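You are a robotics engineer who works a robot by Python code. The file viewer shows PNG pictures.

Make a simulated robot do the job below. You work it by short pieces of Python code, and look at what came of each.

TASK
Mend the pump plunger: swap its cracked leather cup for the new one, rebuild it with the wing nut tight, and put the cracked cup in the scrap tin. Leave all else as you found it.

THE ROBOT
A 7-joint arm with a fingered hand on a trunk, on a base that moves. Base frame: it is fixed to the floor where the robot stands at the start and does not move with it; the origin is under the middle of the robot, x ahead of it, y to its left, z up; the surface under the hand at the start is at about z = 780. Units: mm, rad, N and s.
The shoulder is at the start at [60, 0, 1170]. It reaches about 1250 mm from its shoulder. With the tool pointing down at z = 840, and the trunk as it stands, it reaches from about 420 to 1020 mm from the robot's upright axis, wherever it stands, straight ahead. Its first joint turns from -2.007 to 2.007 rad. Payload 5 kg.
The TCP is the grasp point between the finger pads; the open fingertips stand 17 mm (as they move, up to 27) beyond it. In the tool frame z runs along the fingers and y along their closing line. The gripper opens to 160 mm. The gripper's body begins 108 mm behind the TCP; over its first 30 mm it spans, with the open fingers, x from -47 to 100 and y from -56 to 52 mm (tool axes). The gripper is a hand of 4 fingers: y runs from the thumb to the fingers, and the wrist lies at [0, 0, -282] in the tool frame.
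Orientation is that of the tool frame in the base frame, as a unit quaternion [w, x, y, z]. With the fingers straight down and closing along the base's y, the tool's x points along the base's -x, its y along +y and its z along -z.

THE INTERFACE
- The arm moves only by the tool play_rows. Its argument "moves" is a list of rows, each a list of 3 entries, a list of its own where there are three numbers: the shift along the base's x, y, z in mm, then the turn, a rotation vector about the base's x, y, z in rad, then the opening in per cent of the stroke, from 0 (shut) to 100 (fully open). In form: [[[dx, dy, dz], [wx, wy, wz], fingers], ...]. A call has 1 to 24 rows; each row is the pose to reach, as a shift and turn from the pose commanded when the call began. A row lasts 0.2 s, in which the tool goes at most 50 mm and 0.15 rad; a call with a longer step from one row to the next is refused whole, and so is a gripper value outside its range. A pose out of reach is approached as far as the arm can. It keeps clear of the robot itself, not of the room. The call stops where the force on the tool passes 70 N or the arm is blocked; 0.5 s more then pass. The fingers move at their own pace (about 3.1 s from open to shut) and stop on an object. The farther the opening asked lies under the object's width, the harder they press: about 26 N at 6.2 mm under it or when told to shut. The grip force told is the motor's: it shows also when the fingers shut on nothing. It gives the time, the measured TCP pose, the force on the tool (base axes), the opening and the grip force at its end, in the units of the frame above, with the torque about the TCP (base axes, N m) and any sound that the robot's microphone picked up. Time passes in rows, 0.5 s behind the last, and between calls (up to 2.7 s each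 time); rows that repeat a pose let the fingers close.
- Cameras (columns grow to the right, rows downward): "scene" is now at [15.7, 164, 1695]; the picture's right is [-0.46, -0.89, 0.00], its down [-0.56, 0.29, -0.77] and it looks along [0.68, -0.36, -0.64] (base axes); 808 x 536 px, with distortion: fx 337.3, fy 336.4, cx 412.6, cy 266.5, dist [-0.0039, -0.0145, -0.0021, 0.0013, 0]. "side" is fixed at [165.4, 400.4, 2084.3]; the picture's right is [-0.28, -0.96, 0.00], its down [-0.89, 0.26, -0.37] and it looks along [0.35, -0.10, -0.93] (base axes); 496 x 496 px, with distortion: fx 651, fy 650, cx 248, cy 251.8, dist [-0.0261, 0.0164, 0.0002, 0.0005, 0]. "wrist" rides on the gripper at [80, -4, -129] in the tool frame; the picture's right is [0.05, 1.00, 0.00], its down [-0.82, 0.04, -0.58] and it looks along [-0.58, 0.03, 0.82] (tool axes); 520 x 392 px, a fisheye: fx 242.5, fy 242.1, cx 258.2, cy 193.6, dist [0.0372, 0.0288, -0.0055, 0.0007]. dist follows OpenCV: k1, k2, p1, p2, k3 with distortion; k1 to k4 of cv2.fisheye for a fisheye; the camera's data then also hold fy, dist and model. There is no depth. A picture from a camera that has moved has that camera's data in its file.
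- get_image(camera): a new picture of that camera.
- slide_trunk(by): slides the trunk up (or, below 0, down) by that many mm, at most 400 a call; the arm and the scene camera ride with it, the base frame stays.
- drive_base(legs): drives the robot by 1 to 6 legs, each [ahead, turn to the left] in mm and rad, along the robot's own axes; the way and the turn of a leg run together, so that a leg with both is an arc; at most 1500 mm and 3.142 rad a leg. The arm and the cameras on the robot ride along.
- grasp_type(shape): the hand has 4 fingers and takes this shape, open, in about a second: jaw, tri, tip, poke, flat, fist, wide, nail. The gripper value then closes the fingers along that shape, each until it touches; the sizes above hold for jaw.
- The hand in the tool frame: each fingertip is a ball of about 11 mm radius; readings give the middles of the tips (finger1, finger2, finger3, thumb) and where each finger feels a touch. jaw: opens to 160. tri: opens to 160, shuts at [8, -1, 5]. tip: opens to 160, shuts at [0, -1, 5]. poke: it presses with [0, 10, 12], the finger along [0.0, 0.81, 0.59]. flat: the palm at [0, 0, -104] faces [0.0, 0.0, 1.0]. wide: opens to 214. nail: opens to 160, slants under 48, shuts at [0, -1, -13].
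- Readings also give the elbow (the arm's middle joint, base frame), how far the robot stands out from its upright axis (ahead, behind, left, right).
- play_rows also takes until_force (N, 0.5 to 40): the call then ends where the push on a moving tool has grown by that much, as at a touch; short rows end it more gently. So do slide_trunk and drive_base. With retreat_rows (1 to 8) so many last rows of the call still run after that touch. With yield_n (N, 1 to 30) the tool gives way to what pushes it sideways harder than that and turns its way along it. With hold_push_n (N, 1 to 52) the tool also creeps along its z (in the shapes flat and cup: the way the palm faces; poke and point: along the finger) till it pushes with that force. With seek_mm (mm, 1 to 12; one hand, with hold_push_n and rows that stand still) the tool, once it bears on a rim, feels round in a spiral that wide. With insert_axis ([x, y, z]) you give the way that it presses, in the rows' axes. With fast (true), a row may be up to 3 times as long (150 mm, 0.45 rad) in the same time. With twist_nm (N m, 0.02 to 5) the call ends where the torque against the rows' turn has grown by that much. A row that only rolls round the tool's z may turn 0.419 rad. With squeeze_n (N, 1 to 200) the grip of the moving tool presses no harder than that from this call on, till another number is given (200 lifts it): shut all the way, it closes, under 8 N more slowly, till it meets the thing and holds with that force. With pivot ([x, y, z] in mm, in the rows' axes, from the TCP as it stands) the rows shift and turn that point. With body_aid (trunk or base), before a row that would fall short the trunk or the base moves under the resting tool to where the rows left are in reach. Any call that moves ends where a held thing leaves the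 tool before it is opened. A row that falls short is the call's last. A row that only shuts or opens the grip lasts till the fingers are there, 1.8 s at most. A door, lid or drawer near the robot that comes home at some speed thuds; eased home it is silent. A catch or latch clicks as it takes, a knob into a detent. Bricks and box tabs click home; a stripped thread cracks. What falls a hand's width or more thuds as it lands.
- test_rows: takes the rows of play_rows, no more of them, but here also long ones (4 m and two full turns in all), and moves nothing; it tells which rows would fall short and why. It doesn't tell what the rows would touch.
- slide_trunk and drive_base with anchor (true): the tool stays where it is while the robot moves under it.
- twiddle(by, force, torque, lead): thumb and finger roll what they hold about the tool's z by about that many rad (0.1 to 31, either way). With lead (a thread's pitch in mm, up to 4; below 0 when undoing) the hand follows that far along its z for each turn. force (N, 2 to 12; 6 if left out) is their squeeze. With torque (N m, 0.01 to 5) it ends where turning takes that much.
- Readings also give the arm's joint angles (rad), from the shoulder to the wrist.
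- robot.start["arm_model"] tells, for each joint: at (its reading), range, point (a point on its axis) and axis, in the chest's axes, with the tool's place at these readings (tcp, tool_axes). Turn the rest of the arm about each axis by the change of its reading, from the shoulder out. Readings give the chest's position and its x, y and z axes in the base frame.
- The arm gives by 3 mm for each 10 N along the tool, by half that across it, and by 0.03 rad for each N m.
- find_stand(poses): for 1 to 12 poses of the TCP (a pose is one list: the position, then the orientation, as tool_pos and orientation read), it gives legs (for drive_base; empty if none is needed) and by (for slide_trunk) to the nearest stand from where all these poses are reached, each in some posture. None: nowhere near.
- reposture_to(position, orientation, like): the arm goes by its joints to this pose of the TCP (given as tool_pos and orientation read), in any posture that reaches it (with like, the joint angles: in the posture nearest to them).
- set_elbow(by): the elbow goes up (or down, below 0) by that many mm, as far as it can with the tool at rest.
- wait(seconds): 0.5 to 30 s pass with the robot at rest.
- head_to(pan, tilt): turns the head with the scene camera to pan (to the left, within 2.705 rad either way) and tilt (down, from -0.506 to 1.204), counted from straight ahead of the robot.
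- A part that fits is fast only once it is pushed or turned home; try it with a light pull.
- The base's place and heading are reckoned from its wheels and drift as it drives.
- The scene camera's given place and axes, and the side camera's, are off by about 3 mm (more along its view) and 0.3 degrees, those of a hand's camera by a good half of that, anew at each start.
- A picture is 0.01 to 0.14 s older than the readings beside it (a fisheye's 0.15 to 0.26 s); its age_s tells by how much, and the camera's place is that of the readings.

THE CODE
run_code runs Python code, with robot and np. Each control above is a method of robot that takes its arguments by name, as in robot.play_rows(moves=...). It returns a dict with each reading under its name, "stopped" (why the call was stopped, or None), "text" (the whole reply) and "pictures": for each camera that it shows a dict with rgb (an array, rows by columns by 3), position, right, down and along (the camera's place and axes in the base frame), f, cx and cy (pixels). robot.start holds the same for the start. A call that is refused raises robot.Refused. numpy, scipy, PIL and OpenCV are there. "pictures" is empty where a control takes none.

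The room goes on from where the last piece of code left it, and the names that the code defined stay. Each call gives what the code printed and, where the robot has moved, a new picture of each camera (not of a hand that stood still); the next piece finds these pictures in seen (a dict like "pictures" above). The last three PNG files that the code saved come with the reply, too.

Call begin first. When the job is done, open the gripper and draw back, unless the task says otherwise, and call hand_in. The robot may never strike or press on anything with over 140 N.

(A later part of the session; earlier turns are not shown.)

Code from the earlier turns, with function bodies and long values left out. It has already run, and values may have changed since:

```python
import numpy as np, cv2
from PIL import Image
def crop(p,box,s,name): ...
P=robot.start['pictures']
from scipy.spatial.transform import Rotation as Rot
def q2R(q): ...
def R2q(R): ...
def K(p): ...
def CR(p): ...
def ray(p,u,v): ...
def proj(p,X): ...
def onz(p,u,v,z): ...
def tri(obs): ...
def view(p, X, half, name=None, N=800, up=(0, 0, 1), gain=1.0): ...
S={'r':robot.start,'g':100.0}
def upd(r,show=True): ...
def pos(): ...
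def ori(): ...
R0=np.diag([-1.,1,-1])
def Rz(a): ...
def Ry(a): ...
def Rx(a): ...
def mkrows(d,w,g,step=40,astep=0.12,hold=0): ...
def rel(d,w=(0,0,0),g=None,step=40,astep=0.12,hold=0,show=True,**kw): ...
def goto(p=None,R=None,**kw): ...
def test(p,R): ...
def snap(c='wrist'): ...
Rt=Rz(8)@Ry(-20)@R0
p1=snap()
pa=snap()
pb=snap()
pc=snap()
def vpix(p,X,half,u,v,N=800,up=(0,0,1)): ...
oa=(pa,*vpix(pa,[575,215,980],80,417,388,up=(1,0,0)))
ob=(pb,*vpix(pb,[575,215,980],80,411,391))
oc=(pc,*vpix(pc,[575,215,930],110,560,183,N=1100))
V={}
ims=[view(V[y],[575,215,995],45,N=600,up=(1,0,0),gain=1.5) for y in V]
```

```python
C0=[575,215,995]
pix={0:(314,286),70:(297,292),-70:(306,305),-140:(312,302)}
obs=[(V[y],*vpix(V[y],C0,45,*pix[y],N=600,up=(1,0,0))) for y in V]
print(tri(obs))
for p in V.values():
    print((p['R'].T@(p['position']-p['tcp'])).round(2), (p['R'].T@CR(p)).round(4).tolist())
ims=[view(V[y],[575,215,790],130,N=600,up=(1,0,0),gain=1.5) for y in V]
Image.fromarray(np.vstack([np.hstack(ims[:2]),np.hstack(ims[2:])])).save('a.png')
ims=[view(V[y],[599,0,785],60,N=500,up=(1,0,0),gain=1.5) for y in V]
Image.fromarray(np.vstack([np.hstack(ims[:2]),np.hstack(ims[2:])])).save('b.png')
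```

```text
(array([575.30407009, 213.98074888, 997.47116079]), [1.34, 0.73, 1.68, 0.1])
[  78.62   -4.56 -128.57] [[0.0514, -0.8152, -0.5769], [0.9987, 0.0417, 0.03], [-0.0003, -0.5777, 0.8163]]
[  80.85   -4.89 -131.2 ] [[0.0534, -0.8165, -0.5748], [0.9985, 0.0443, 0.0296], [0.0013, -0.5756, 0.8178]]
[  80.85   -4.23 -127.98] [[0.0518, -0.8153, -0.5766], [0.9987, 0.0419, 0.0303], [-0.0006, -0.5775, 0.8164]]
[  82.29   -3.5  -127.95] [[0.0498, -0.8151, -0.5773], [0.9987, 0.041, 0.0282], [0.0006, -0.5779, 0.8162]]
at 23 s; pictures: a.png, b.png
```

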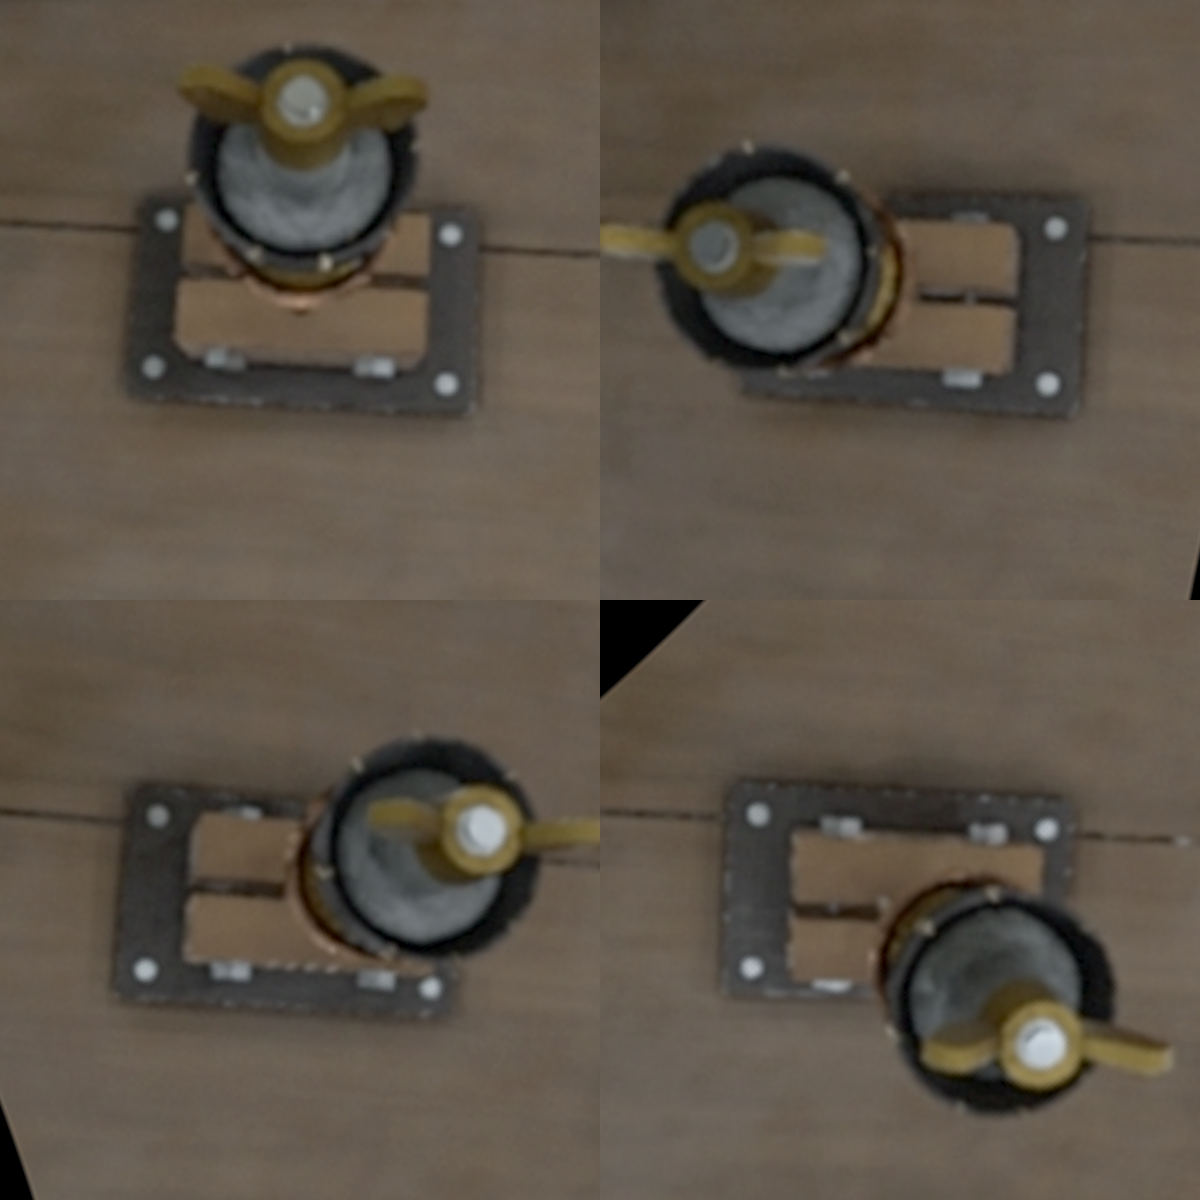

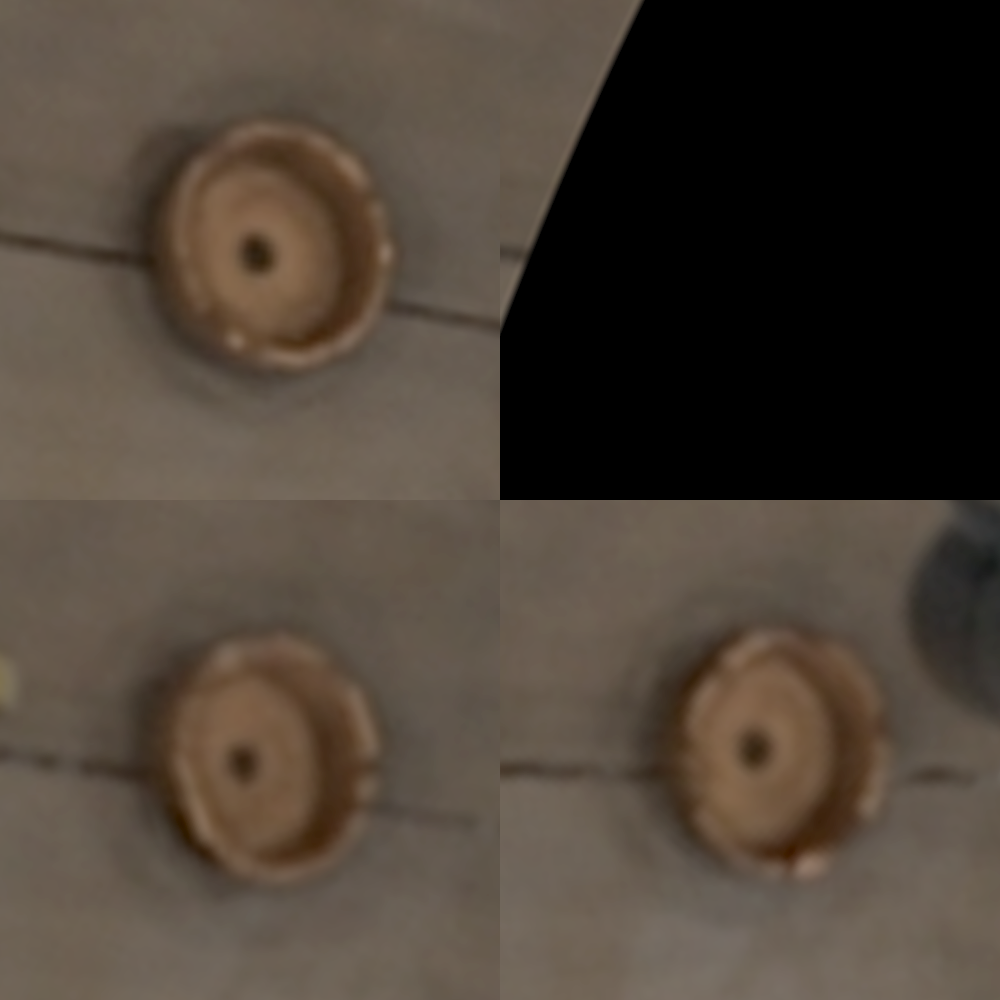

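```python
from scipy.optimize import least_squares
OB=[]
for o in obs: OB.append(('rod',o[0],np.array(o[1:])))
B={0:dict(fl=(167,219),fr=(450,234),nl=(153,367),nr=(447,384)),70:dict(fr=(456,228),nr=(448,383)),-70:dict(fl=(158,216),nl=(146,370),nr=(430,387)),-140:dict(fl=(158,215),fr=(446,229),nl=(151,367))}
for y in B:
    for n,uv in B[y].items(): OB.append((n,V[y],vpix(V[y],[575,215,790],130,*uv,N=600,up=(1,0,0))))
for y,uv in {0:(256,254),-70:(243,264),-140:(254,249)}.items(): OB.append(('cup',V[y],vpix(V[y],[599,0,785],60,*uv,N=500,up=(1,0,0))))
W0=dict(P['wrist']); W0['tcp']=np.array(robot.start['tool_pos']); W0['R']=q2R(robot.start['orientation'])
for n,uv in dict(rod=(378,124),cup=(165,191),nl=(598,80),fl=(588,190)).items(): OB.append((n,W0,np.array([70+uv[0]/3.5-.5,uv[1]/3.5-.5])))
def corr(p,x):
    q=dict(p);C=CR(p);q['position']=np.array(p['position'])+C@x[:3];C2=C@Rot.from_rotvec(x[3:6]).as_matrix()
    q['right'],q['down'],q['along']=C2.T;return q
def BA(OB,sp=1.0,sr=0.002,verbose=True):
    names=sorted({o[0] for o in OB}); ids=[]
    for o in OB:
        if id(o[1]) not in ids: ids.append(id(o[1]))
    X0=np.array([tri([(o[1],*o[2]) for o in OB if o[0]==n])[0] for n in names])
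    nv=len(ids)
    def f(x):
        X=x[6+6*nv:].reshape(-1,3);res=[]
        for n,p,uv in OB:
            i=ids.index(id(p))
            res+=list((proj(corr(p,x[:6]+x[6+6*i:12+6*i]),X[names.index(n)])[0]-uv)/0.3)
        res+=list(x[:3]/2.)+list(x[3:6]/0.003)
        e=x[6:6+6*nv].reshape(-1,6); res+=list((e[:,:3]/sp).ravel())+list((e[:,3:]/sr).ravel())
        return np.array(res)
    s=least_squares(f,np.r_[np.zeros(6+6*nv),X0.ravel()],x_scale='jac')
    cov=np.linalg.inv(s.jac.T@s.jac);sd=np.sqrt(np.diag(cov))
    if verbose:
        print('cost',s.cost*2,'n',2*len(OB),'mount',s.x[:6].round(4),sd[:6].round(4))
        print(s.x[6:6+6*nv].reshape(-1,6).round(4))
        for i,n in enumerate(names): print(n,s.x[6+6*nv+3*i:9+6*nv+3*i].round(1),sd[6+6*nv+3*i:9+6*nv+3*i].round(2))
    return s.x[:6],dict(zip(names,s.x[6+6*nv:].reshape(-1,3)))
np.set_printoptions(suppress=True,linewidth=160)
m,LM=BA(OB)
m2,_=BA(OB,0.05,0.0001)
for i in range(3):
    r=robot.wait(seconds=0.5); print(r['tool_pos'],r['orientation'],r['joint angles'],r['chest position'],r['robot x, y, heading']); p=snap(); print(p['position'],p['along'])
```

```text
cost 10.923119636349506 n 46 mount [ 0.6644  0.3679  0.2612 -0.0009 -0.0003 -0.0002] [0.5733 1.3733 1.7149 0.0019 0.0019 0.0024]
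[[ 0.6672 -0.3363 -0.1716  0.0007 -0.0009  0.0001]
 [-0.3357 -0.4646  0.2799 -0.0006  0.0004  0.0001]
 [ 0.3767  1.1465 -0.0808 -0.0013  0.0011 -0.0009]
 [-0.5143 -0.2046  0.3     0.0006 -0.     -0.0005]
 [-0.0279 -0.0491 -0.2621  0.0002 -0.0006  0.0011]]
cup [598.6  -2.1 783.1] [1.04 2.74 5.13]
fl [611.8 274.7 789.8] [0.76 0.81 4.59]
fr [604.8 149.4 788. ] [0.79 1.05 4.71]
nl [546.4 278.9 788.3] [0.78 0.83 4.58]
nr [539.2 152.9 785.1] [0.85 1.05 4.86]
rod [575.6 214.1 999. ] [0.56 0.57 2.68]
cost 114.79297058174234 n 46 mount [ 0.8762  0.2187 -0.2136 -0.0014 -0.0012  0.0013] [0.3054 1.2704 1.6726 0.0016 0.0014 0.0015]
[[ 0.0312 -0.0547 -0.0178  0.0001  0.      0.    ]
 [-0.0164 -0.0116 -0.0013  0.     -0.     -0.    ]
 [ 0.0362  0.0896  0.0256 -0.0001  0.      0.    ]
 [-0.052  -0.0212 -0.0043  0.     -0.0001 -0.    ]
 [ 0.0015 -0.0019 -0.0022  0.     -0.      0.    ]]
cup [598.4  -2.7 782.2] [0.61 1.39 3.02]
fl [612.  274.9 788. ] [0.33 0.3  2.7 ]
fr [604.8 149.1 788.9] [0.37 0.39 2.72]
nl [546.4 279.2 786.9] [0.3 0.3 2.7]
nr [538.9 152.9 783.3] [0.32 0.42 2.89]
rod [575.4 214.2 998.6] [0.13 0.14 2.16]
[574.2, 214.4, 1051.9] [0.0, 0.939, 0.343, -0.001] [-0.504, 0.335, -0.129, 2.032, 0.063, 0.78, 1.208] [0.2, 0.9, 1173.6] [1.1, 1.3, -0.004]
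[ 635.   270.3 1179.7] [-0.4245 -0.3948 -0.8149]
[574.1, 214.4, 1051.9] [0.0, 0.939, 0.343, -0.001] [-0.504, 0.335, -0.129, 2.032, 0.063, 0.78, 1.208] [0.2, 0.9, 1173.6] [1.1, 1.3, -0.004]
[ 635.   270.2 1179.6] [-0.4245 -0.3948 -0.8149]
[574.1, 214.4, 1051.9] [0.0, 0.939, 0.343, -0.001] [-0.504, 0.335, -0.129, 2.032, 0.063, 0.78, 1.208] [0.2, 0.9, 1173.6] [1.1, 1.3, -0.004]
[ 635.   270.2 1179.6] [-0.4244 -0.3948 -0.8149]
at 25 s; pictures: scene, wrist, side
```

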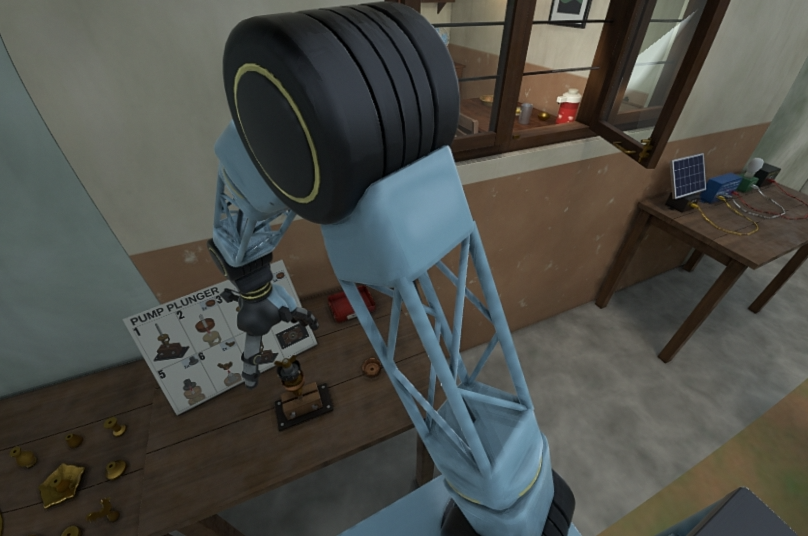

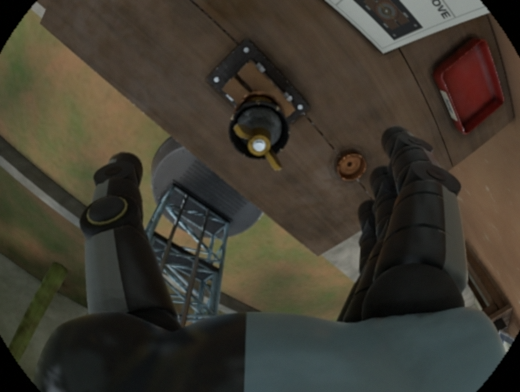

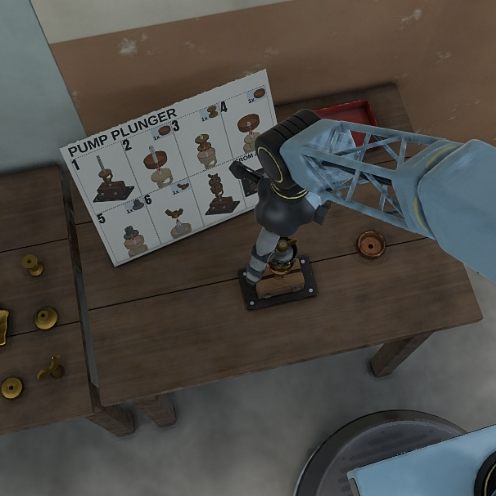

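```python
from PIL import ImageDraw
AX=np.array([575.5,214.1])
def plane(p,c,eu,ev,hu,hv,s=8,name=None,gain=1.5,grid=10,lab=None):
    # picture of the plane through c, eu to right, ev up
    c=np.array(c,float);eu=np.array(eu,float);ev=np.array(ev,float)
    Nu,Nv=int(2*hu*s),int(2*hv*s)
    gu=(np.arange(Nu)+.5)/s-hu; gv=hv-(np.arange(Nv)+.5)/s
    pts=c+gu[None,:,None]*eu+gv[:,None,None]*ev
    uv=proj(p,pts.reshape(-1,3)).reshape(Nv,Nu,2).astype(np.float32)
    im=cv2.remap(p['rgb'],uv[...,0],uv[...,1],cv2.INTER_CUBIC)
    im=Image.fromarray(np.clip(255*(im/255.)**(1/gain),0,255).astype(np.uint8))
    if grid:
        d=ImageDraw.Draw(im,'RGBA'); l0=lab if lab is not None else (0,0)
        for a in np.arange(np.ceil((l0[0]-hu)/grid)*grid,l0[0]+hu,grid):
            x=(a-l0[0]+hu)*s; d.line([(x,0),(x,Nv)],fill=(0,255,255,60)); d.text((x+2,2),'%g'%a,fill=(255,255,0,255))
        for a in np.arange(np.ceil((l0[1]-hv)/grid)*grid,l0[1]+hv,grid):
            y=(hv-(a-l0[1]))*s; d.line([(0,y),(Nu,y)],fill=(0,255,255,60)); d.text((2,y+2),'%g'%a,fill=(255,255,0,255))
    if name: im.save(name)
    return np.array(im)
def sidev(p,zc=970,hu=50,hv=60,s=8,name=None,ax=None,**k):
    ax=AX if ax is None else np.array(ax,float)
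    a=ax-np.array(p['position'][:2]);a/=np.linalg.norm(a)
    return plane(p,[*ax,zc],[a[1],-a[0],0],[0,0,1],hu,hv,s,name,lab=(0,zc),**k)
def topv(p,c,h=40,s=8,name=None,**k):
    return plane(p,c,[0,-1,0],[1,0,0],h,h,s,name,lab=(-c[1],c[0]),**k)
sidev(pc,960,50,65,9,'a.png'); print(pc['position'])
ims=[topv(V[y],[*AX,1008],35,8) for y in V]
Image.fromarray(np.vstack([np.hstack(ims[:2]),np.hstack(ims[2:])])).save('b.png')
```

```text
[ 363.5  209.6 1032.3]
at 25 s; pictures: a.png, b.png
```

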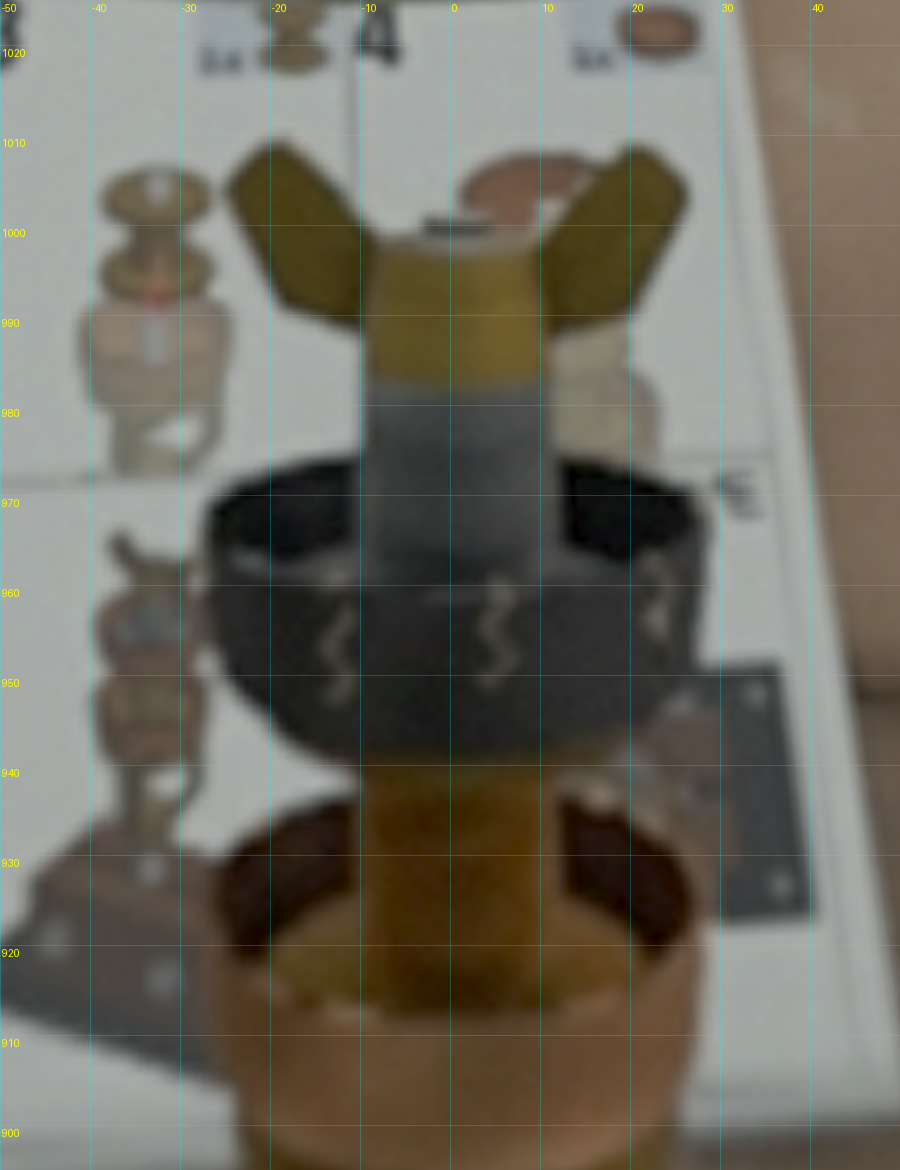

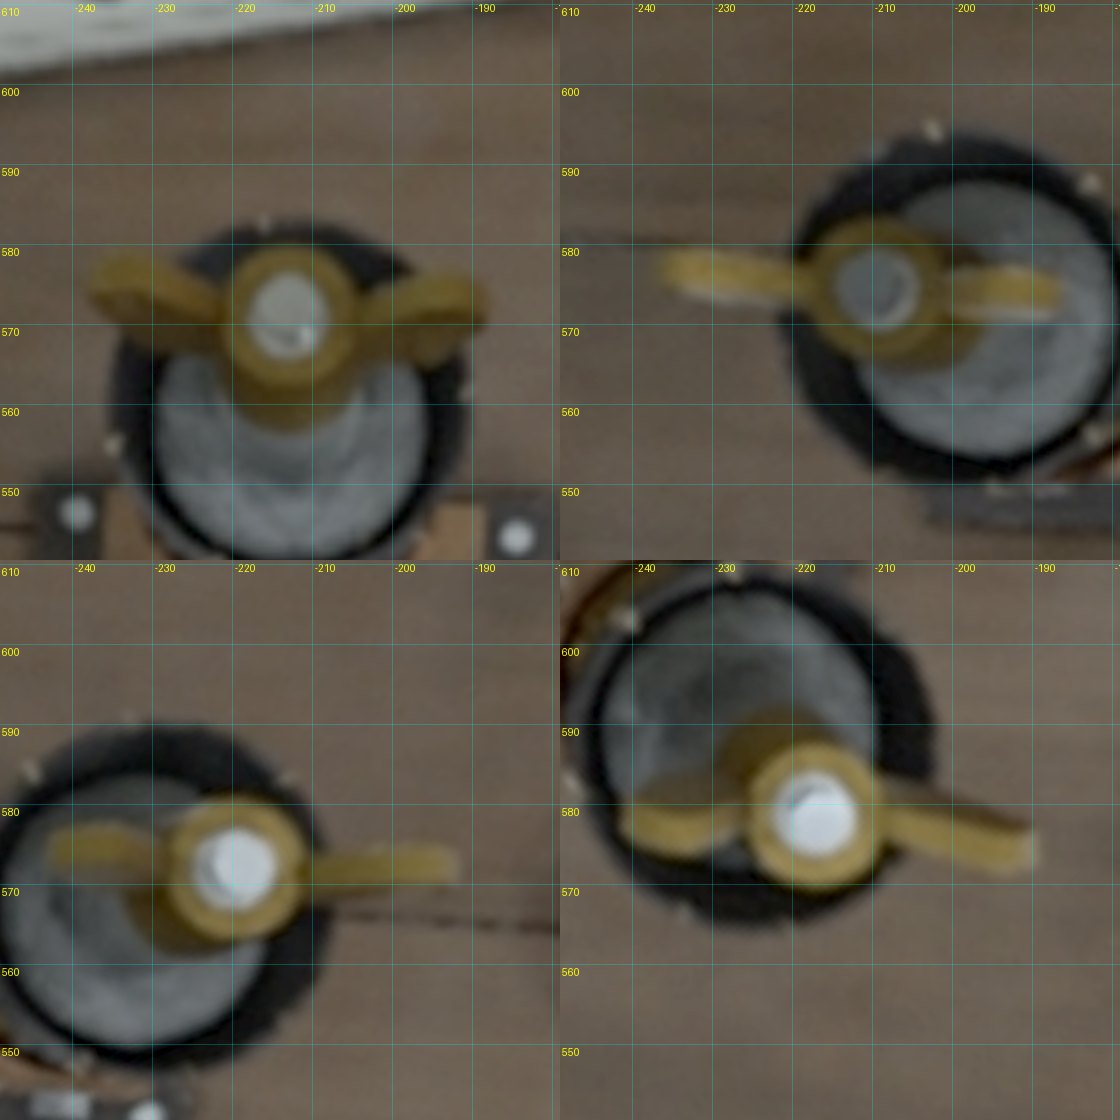

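```python
goto([575.5,214.1,1070],Rz(-92.8)@R0,hold=1)
def tips():
    return np.array(S['r']['fingertips'])
ims=[]
for sh in ('tri','tip'):
    upd(robot.grasp_type(shape=sh),False)
    for g in (45,35,15,0):
        rel([0,0,0],g=g,hold=2,show=False); print(sh,g,S['r']['width'],S['r']['grip_force'],tips().tolist())
        if g in (35,15): ims.append(snap()['rgb'])
Image.fromarray(np.vstack([np.hstack(ims[:2]),np.hstack(ims[2:])])).save('a.png')
print(S['r']['text'])
```

```text
t 26.3 pos [575.9, 215.0, 1069.1] zax [ 0.001 -0.001 -1.   ] yaw -92.9 F [-0.4, -0.3, -0.6] T [0.0, 0.01, 0.0] w 160.0 gf 0.1 stop None
    joints allow a turn about the tool's z of: [3.491, -4.363]
tri 45 72.2 0.2 [[29.0, 46.5, 5.9], [0.3, 45.7, 6.2], [-30.4, 120.8, -10.8], [0.1, -49.3, 3.9]]
tri 35 55.2 0.0 [[29.8, 37.9, 5.8], [0.2, 38.7, 6.2], [-29.9, 123.9, -15.2], [-0.4, -40.5, 4.6]]
tri 15 23.4 0.1 [[29.9, 22.9, 5.4], [0.2, 22.0, 6.3], [-30.3, 124.5, -14.6], [-0.2, -24.6, 3.9]]
tri 0 0.0 26.2 [[29.3, -11.3, -1.5], [0.4, 9.4, 7.4], [-30.6, 115.5, -7.3], [0.2, -8.5, 2.5]]
tip 45 71.0 0.1 [[29.9, 123.2, -13.6], [-0.4, 46.4, 5.3], [-29.4, 125.2, -15.7], [0.6, -48.3, 4.6]]
tip 35 55.3 0.1 [[30.9, 125.4, -14.6], [0.6, 38.3, 5.8], [-30.4, 120.3, -12.1], [-0.4, -40.5, 4.2]]
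tip 15 24.8 0.0 [[30.9, 125.4, -14.6], [-0.4, 22.3, 6.3], [-30.0, 118.4, -9.8], [-0.1, -23.5, 3.5]]
tip 0 0.0 26.4 [[29.5, 113.4, -6.3], [0.4, 6.4, 6.4], [-30.2, 114.0, -6.3], [0.2, -9.4, 3.1]]
clock: 44.6
tool_pos: [576.0, 215.3, 1068.8]
orientation: [0.001, 0.725, 0.689, 0.0]
force: [0.0, -0.1, 0.1]
mean force: [0.0, -0.04, 0.3]
ft_torque: [0.03, 0.02, -0.02]
width: 0.0
grip_force: 26.4
shape: tip
fingertips: [[29.5, 113.4, -6.3], [0.4, 6.4, 6.4], [-30.2, 114.0, -6.3], [0.2, -9.4, 3.1]]
joint angles: [-0.37, 0.311, 0.03, 2.016, -0.016, 0.813, 0.461]
elbow: [239.8, 70.9, 1631.6]
joints allow a turn about the tool's z of: [3.491, -4.363]
trunk travel left (down, up): [-525.0, 465.0]
robot x, y, heading: [1.1, 1.3, -0.004]
stands out: [706.0, 310.0, 350.0, 350.0]
chest position: [0.2, 0.9, 1173.6]
chest axes: [[1.0, 0.0001, -0.0001], [-0.0001, 1.0, -0.0002], [0.0001, 0.0002, 1.0]]
head pan, tilt: [-0.482, 0.689]
at 45 s; pictures: scene, wrist, side, a.png
```

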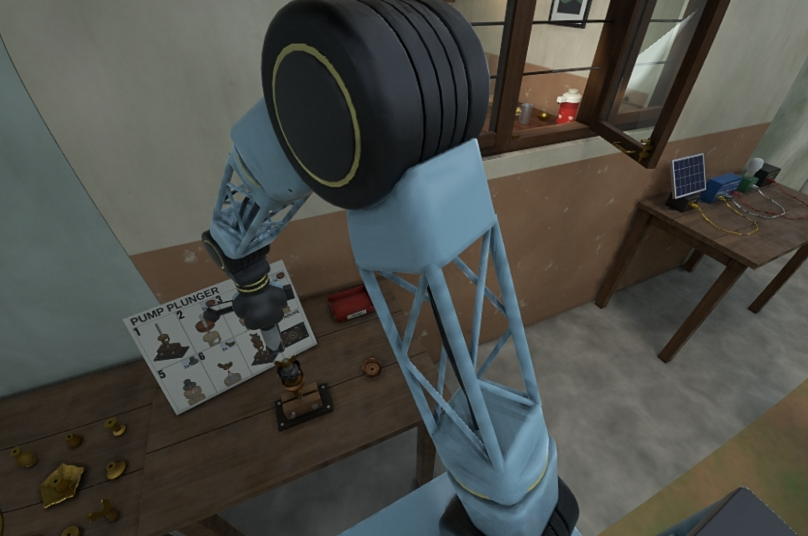

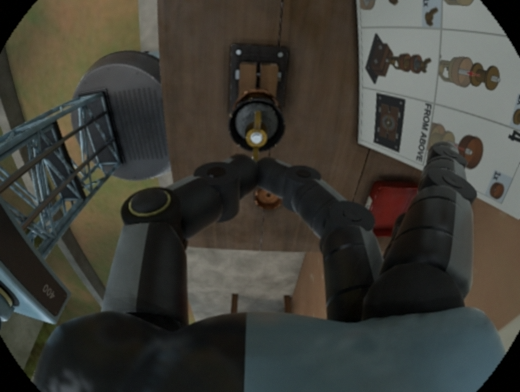

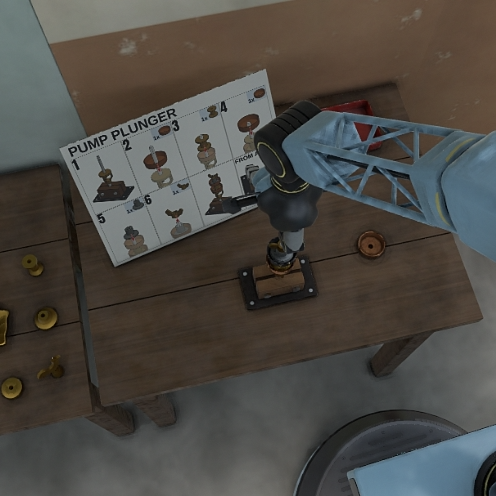

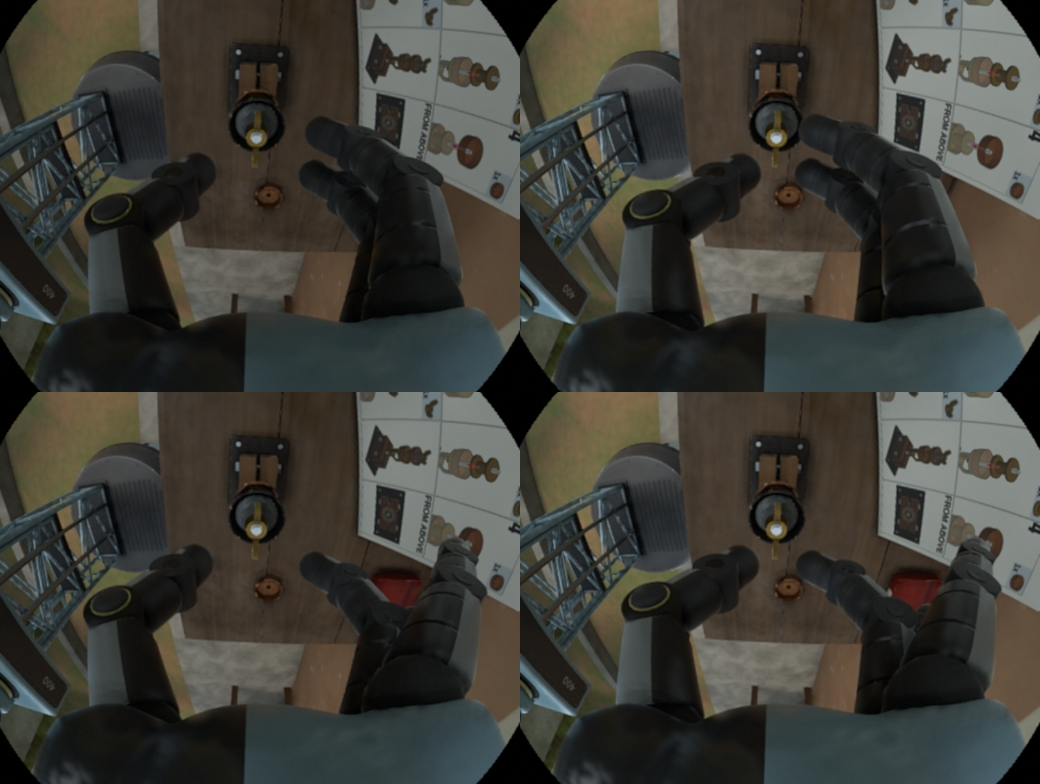

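```python
MOUNT=np.array([0.7,0.3,0.0,-0.001,-0.0006,0.0004])
def snap(c='wrist'):
    r=robot.get_image(camera=c); p=r['pictures'][c]; p['tcp']=pos(); p['R']=ori()
    return corr(p,MOUNT) if c=='wrist' else p
def touch():
    return [l for l in S['r']['text'].split('\n') if 'touch' in l or 'feel' in l]
Rn=Rz(-92.8)@R0
rel([0,0,0],g=27,hold=1,show=False)
goto([*(AX+Rn[:2,1]),1030],Rn,hold=2); p2=snap()
rel([0,0,-32.5],step=5,until_force=4,hold=2); p3=snap()
print(tips())
a=view(p2,[*AX,998],55,N=700,gain=1.6);b=view(p3,[*AX,998],55,N=700,gain=1.6)
Image.fromarray(np.hstack([a,b])).save('a.png')
```

```text
t 47.3 pos [575.0, 215.1, 1031.2] zax [-0.004  0.002 -1.   ] yaw -92.9 F [0.1, 0.7, 0.6] T [0.01, 0.0, 0.01] w 42.5 gf 0.1 stop None
    mean force: [0.0, 0.09, -0.34] | joints allow a turn about the tool's z of: [3.491, -4.363]
t 49.2 pos [575.8, 213.9, 998.3] zax [-0.006  0.003 -1.   ] yaw -92.9 F [0.8, -0.1, 0.8] T [0.02, 0.01, 0.03] w 42.5 gf 0.0 stop None
    mean force: [0.31, 0.04, -0.05] | joints allow a turn about the tool's z of: [3.491, -4.363]
[[ 30.1 125.3 -14.9]
 [  0.2  32.3   6.1]
 [-30.6 123.1 -13.4]
 [ -0.1 -34.2   4.5]]
at 49 s; pictures: scene, wrist, side, a.png
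```

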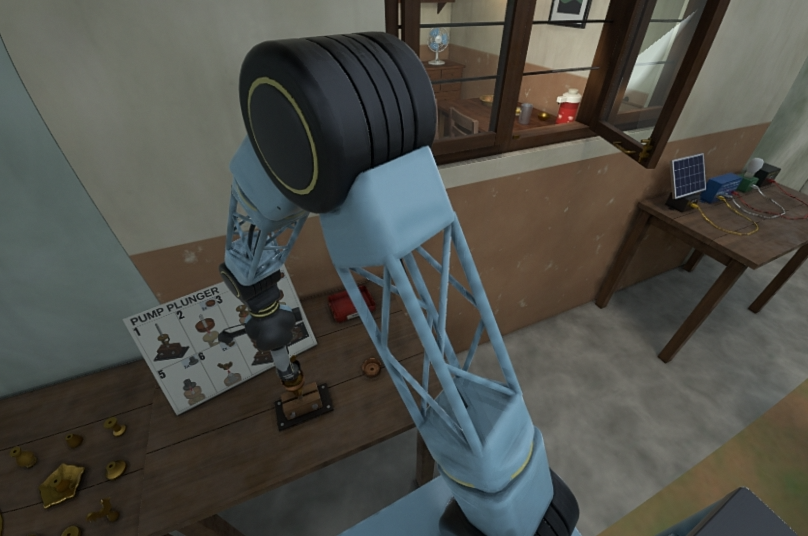

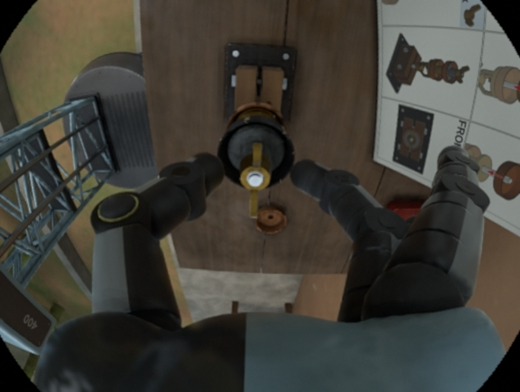

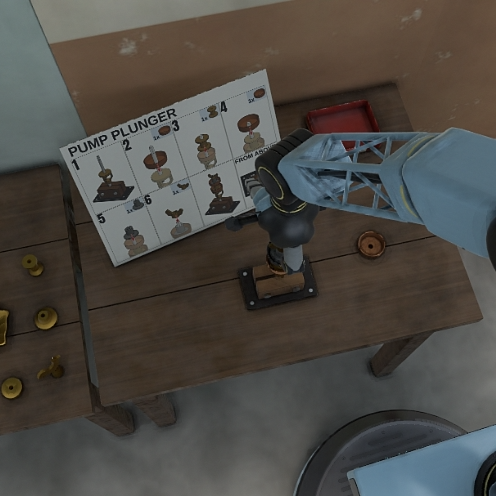

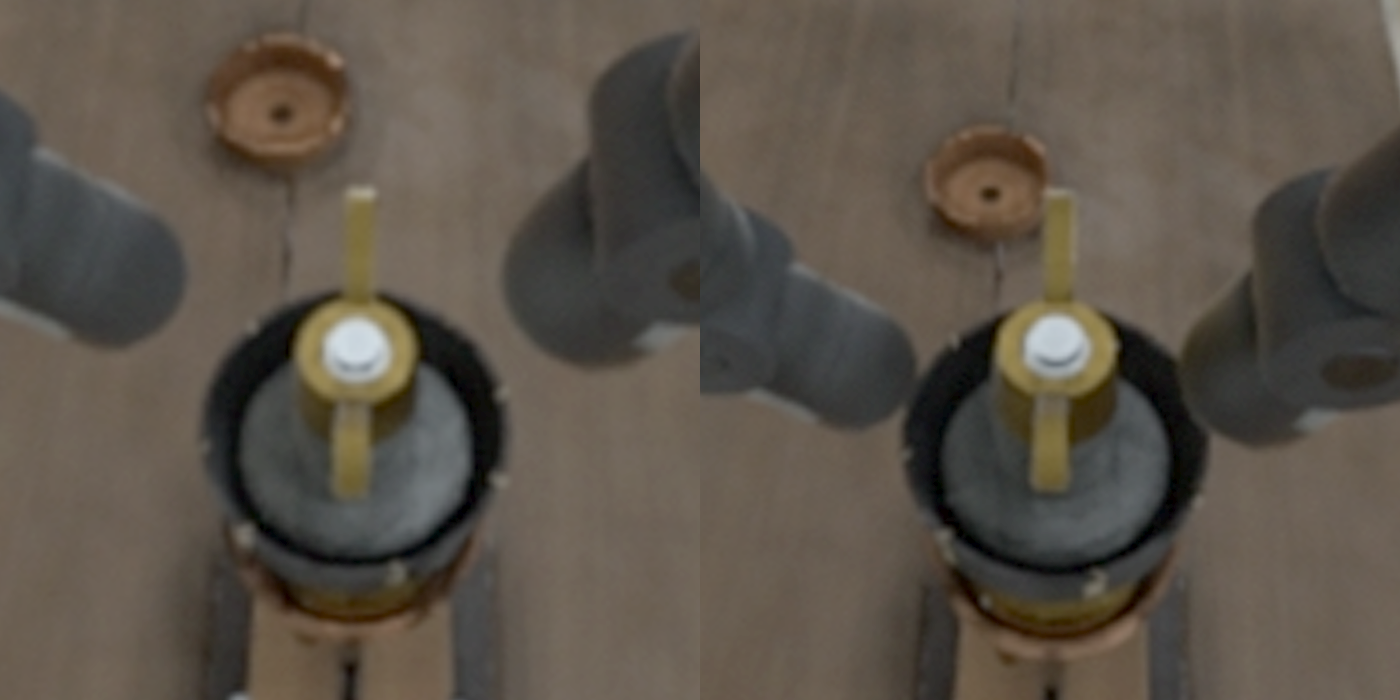

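```python
rel([-1,0,-0.5],hold=1)
rel([0,0,0],g=0,hold=3,squeeze_n=8); print(S['r']['text'])
p4=snap()
view(p4,[*AX,998],55,'a.png',N=700,gain=1.6)
```

```text
t 49.7 pos [575.9, 214.1, 998.0] zax [-0.006  0.003 -1.   ] yaw -92.9 F [0.4, -0.1, -0.6] T [0.02, -0.04, 0.01] w 42.5 gf 0.1 stop None
    joints allow a turn about the tool's z of: [3.491, -4.363]
t 52.2 pos [575.4, 213.3, 999.0] zax [-0.004  0.002 -1.   ] yaw -92.9 F [-0.3, -0.5, -0.1] T [-0.02, -0.03, -0.04] w 16.7 gf 7.7 stop None
    mean force: [-0.37, -0.1, 0.06] | touch: [-, [-0.3, 9.1, 7.7], -, [0.8, -10.8, 5.1]] | joints allow a turn about the tool's z of: [3.491, -4.363]
clock: 52.2
tool_pos: [575.4, 213.3, 999.0]
orientation: [-0.002, 0.725, 0.689, -0.001]
force: [-0.3, -0.5, -0.1]
mean force: [-0.37, -0.1, 0.06]
ft_torque: [-0.02, -0.03, -0.04]
width: 16.7
grip_force: 7.7
shape: tip
fingertips: [[28.9, 99.7, 2.2], [-0.6, 16.6, 6.5], [-30.4, 102.3, 0.1], [-0.3, -20.3, 3.9]]
touch: [-, [-0.3, 9.1, 7.7], -, [0.8, -10.8, 5.1]]
joint angles: [-0.365, 0.41, 0.03, 2.061, -0.014, 0.674, 0.454]
elbow: [283.5, 85.4, 1611.7]
joints allow a turn about the tool's z of: [3.491, -4.363]
trunk travel left (down, up): [-525.0, 465.0]
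robot x, y, heading: [1.1, 1.3, -0.004]
stands out: [692.0, 310.0, 350.0, 350.0]
chest position: [0.2, 0.9, 1173.6]
chest axes: [[1.0, 0.0001, 0.0], [-0.0001, 1.0, -0.0001], [0.0, 0.0001, 1.0]]
head pan, tilt: [-0.482, 0.689]
at 52 s; pictures: scene, wrist, side, a.png
```

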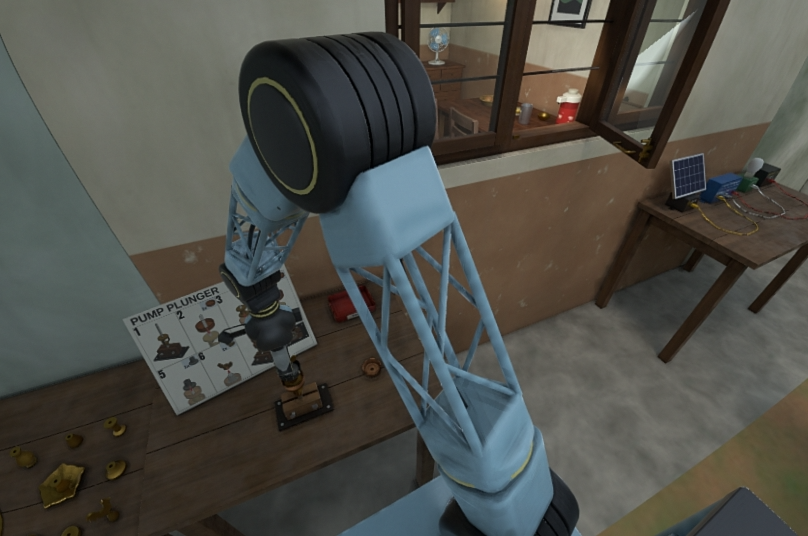

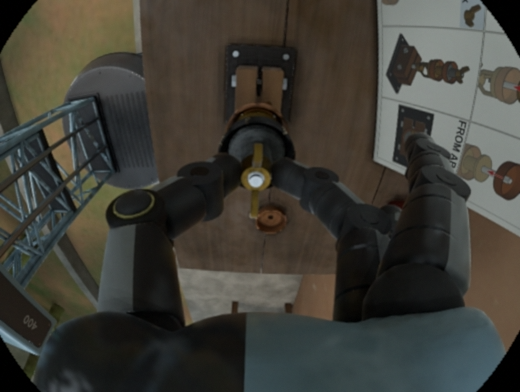

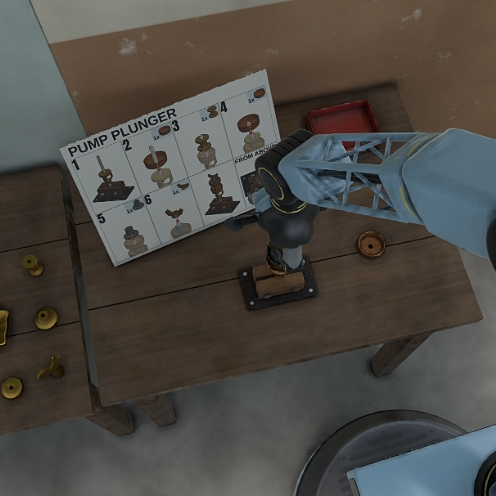

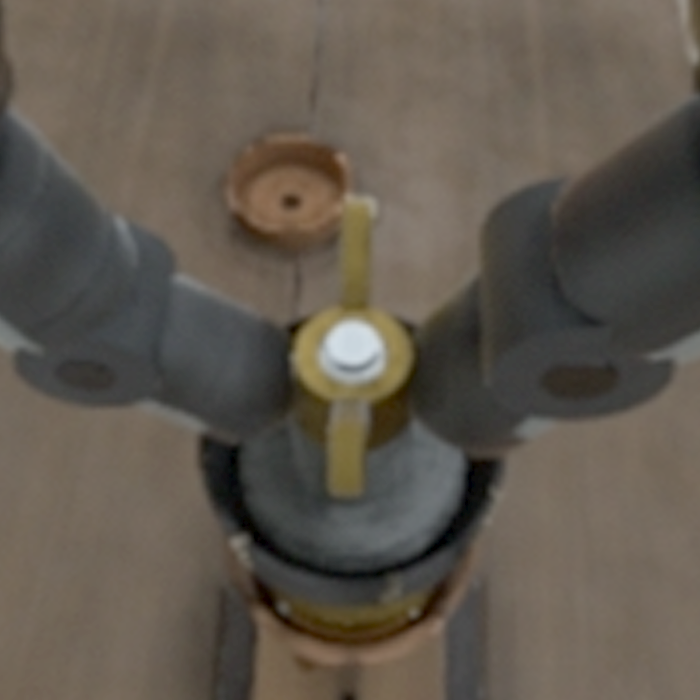

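```python
rel([0,0,0],g=0,hold=3,squeeze_n=26)
for i in range(5):
    r=rel([0,0,0],[0,0,0.15],astep=0.05,hold=2,twist_nm=1.0)
    if r['stopped']: break
p5=snap()
topv(p5,[*AX,1003],40,9,'a.png')
```

```text
t 53.2 pos [575.2, 213.2, 998.9] zax [-0.004  0.002 -1.   ] yaw -92.9 F [-1.7, -1.3, -0.2] T [-0.02, -0.04, 0.0] w 15.5 gf 25.9 stop None
    mean force: [-1.01, -0.95, 0.17] | touch: [-, [-0.1, 9.3, 7.1], -, [0.6, -11.8, 5.6]] | joints allow a turn about the tool's z of: [3.491, -4.363]
t 54.4 pos [577.8, 213.2, 1001.5] zax [ 0.006  0.003 -1.   ] yaw -84.4 F [-4.7, -3.3, 33.7] T [-0.19, 0.2, 0.01] w 15.8 gf 26.3 stop None
    mean force: [-1.39, -0.89, 12.29] | joints allow a turn about the tool's z of: [3.665, -4.189]
t 56.0 pos [579.2, 202.2, 998.3] zax [-0.011 -0.007 -1.   ] yaw -76.0 F [5.1, -26.7, 4.6] T [-0.13, 0.02, -0.01] w 11.3 gf 25.9 stop None
    mean force: [2.16, -17.43, 8.13] | touch: [-, [1.1, 2.8, 5.4], -, [1.4, -3.7, 0.2]] | joints allow a turn about the tool's z of: [3.84, -4.189]
t 57.1 pos [580.3, 200.1, 999.7] zax [ 0.004 -0.015 -1.   ] yaw -67.2 F [9.5, -32.8, 8.9] T [-0.32, -0.1, -0.02] w 8.8 gf 25.7 stop None
    mean force: [8.28, -32.62, 8.16] | touch: [-, [3.0, 0.7, 8.2], -, [-0.3, -4.7, -0.2]] | joints allow a turn about the tool's z of: [4.014, -4.014]
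t 58.2 pos [582.1, 201.1, 999.9] zax [ 0.006 -0.01  -1.   ] yaw -58.7 F [15.6, -30.4, 6.9] T [-0.33, -0.16, 0.02] w 8.8 gf 25.8 stop None
    mean force: [14.55, -30.47, 7.45] | touch: [-, [3.3, 0.5, 8.6], -, [-1.1, -4.5, 0.3]] | joints allow a turn about the tool's z of: [4.189, -3.84]
t 59.3 pos [584.0, 203.0, 1000.2] zax [ 0.006 -0.011 -1.   ] yaw -50.1 F [18.7, -26.1, 6.5] T [-0.26, -0.2, -0.06] w 8.8 gf 26.2 stop None
    mean force: [19.46, -26.34, 6.09] | touch: [-, [3.2, 1.1, 8.2], -, [-1.4, -4.1, 0.1]] | joints allow a turn about the tool's z of: [4.363, -3.665]
at 59 s; pictures: scene, wrist, side, a.png
```

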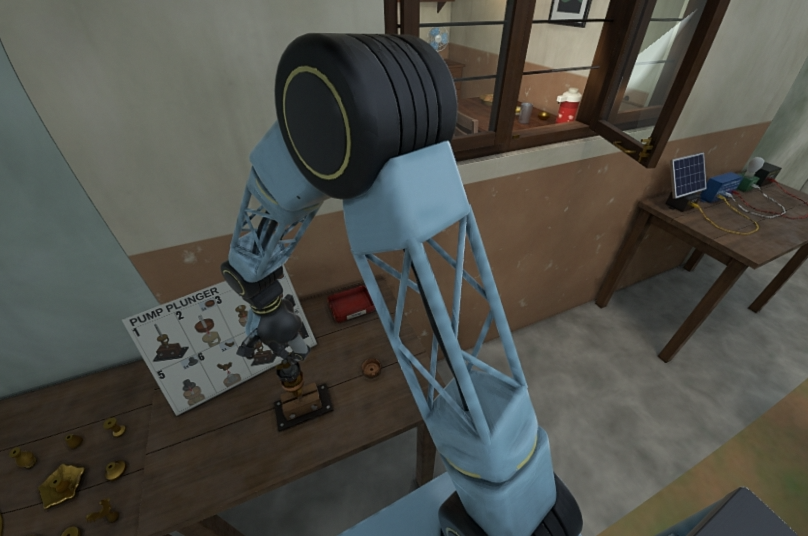

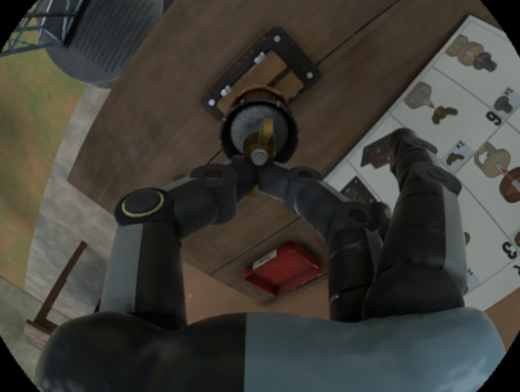

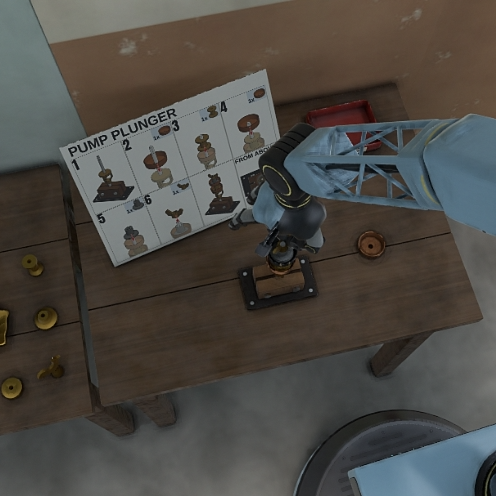

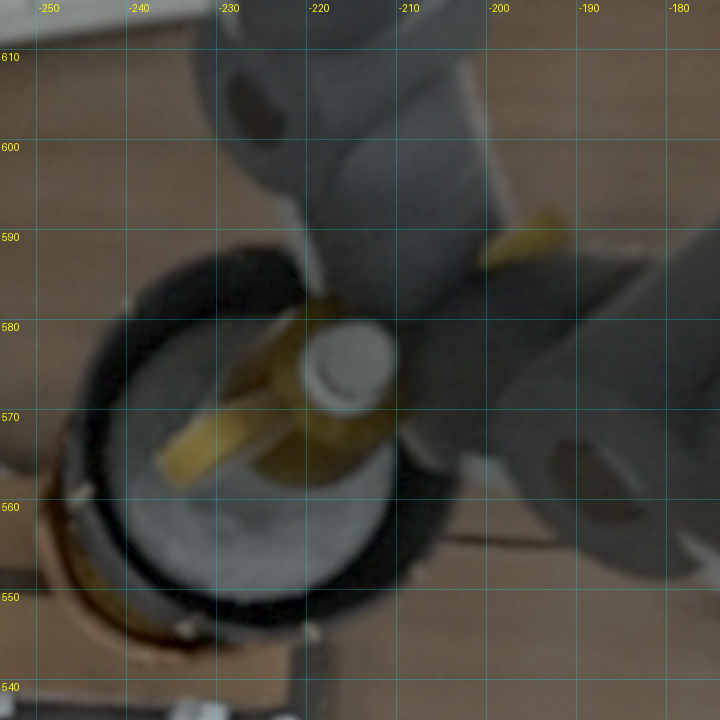

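```python
rel([0,0,0],g=27,hold=2)
rel([0,0,30],step=8,hold=2,until_force=8)
p5=snap()
topv(p5,[*AX,1006],40,9,'a.png')
```

```text
t 62.4 pos [584.1, 203.3, 1002.9] zax [ 0.01  -0.016 -1.   ] yaw -49.8 F [0.6, -0.7, 0.2] T [0.01, 0.0, 0.02] w 42.7 gf 0.0 stop None
    mean force: [-0.4, -0.43, -0.87] | joints allow a turn about the tool's z of: [4.363, -3.665]
t 64.2 pos [574.1, 212.2, 1026.7] zax [-0.002  0.001 -1.   ] yaw -49.9 F [0.3, 0.4, 0.7] T [-0.04, -0.02, -0.02] w 42.7 gf 0.0 stop None
    mean force: [-0.09, -0.02, 0.27] | joints allow a turn about the tool's z of: [4.363, -3.665]
at 64 s; pictures: scene, wrist, side, a.png
```

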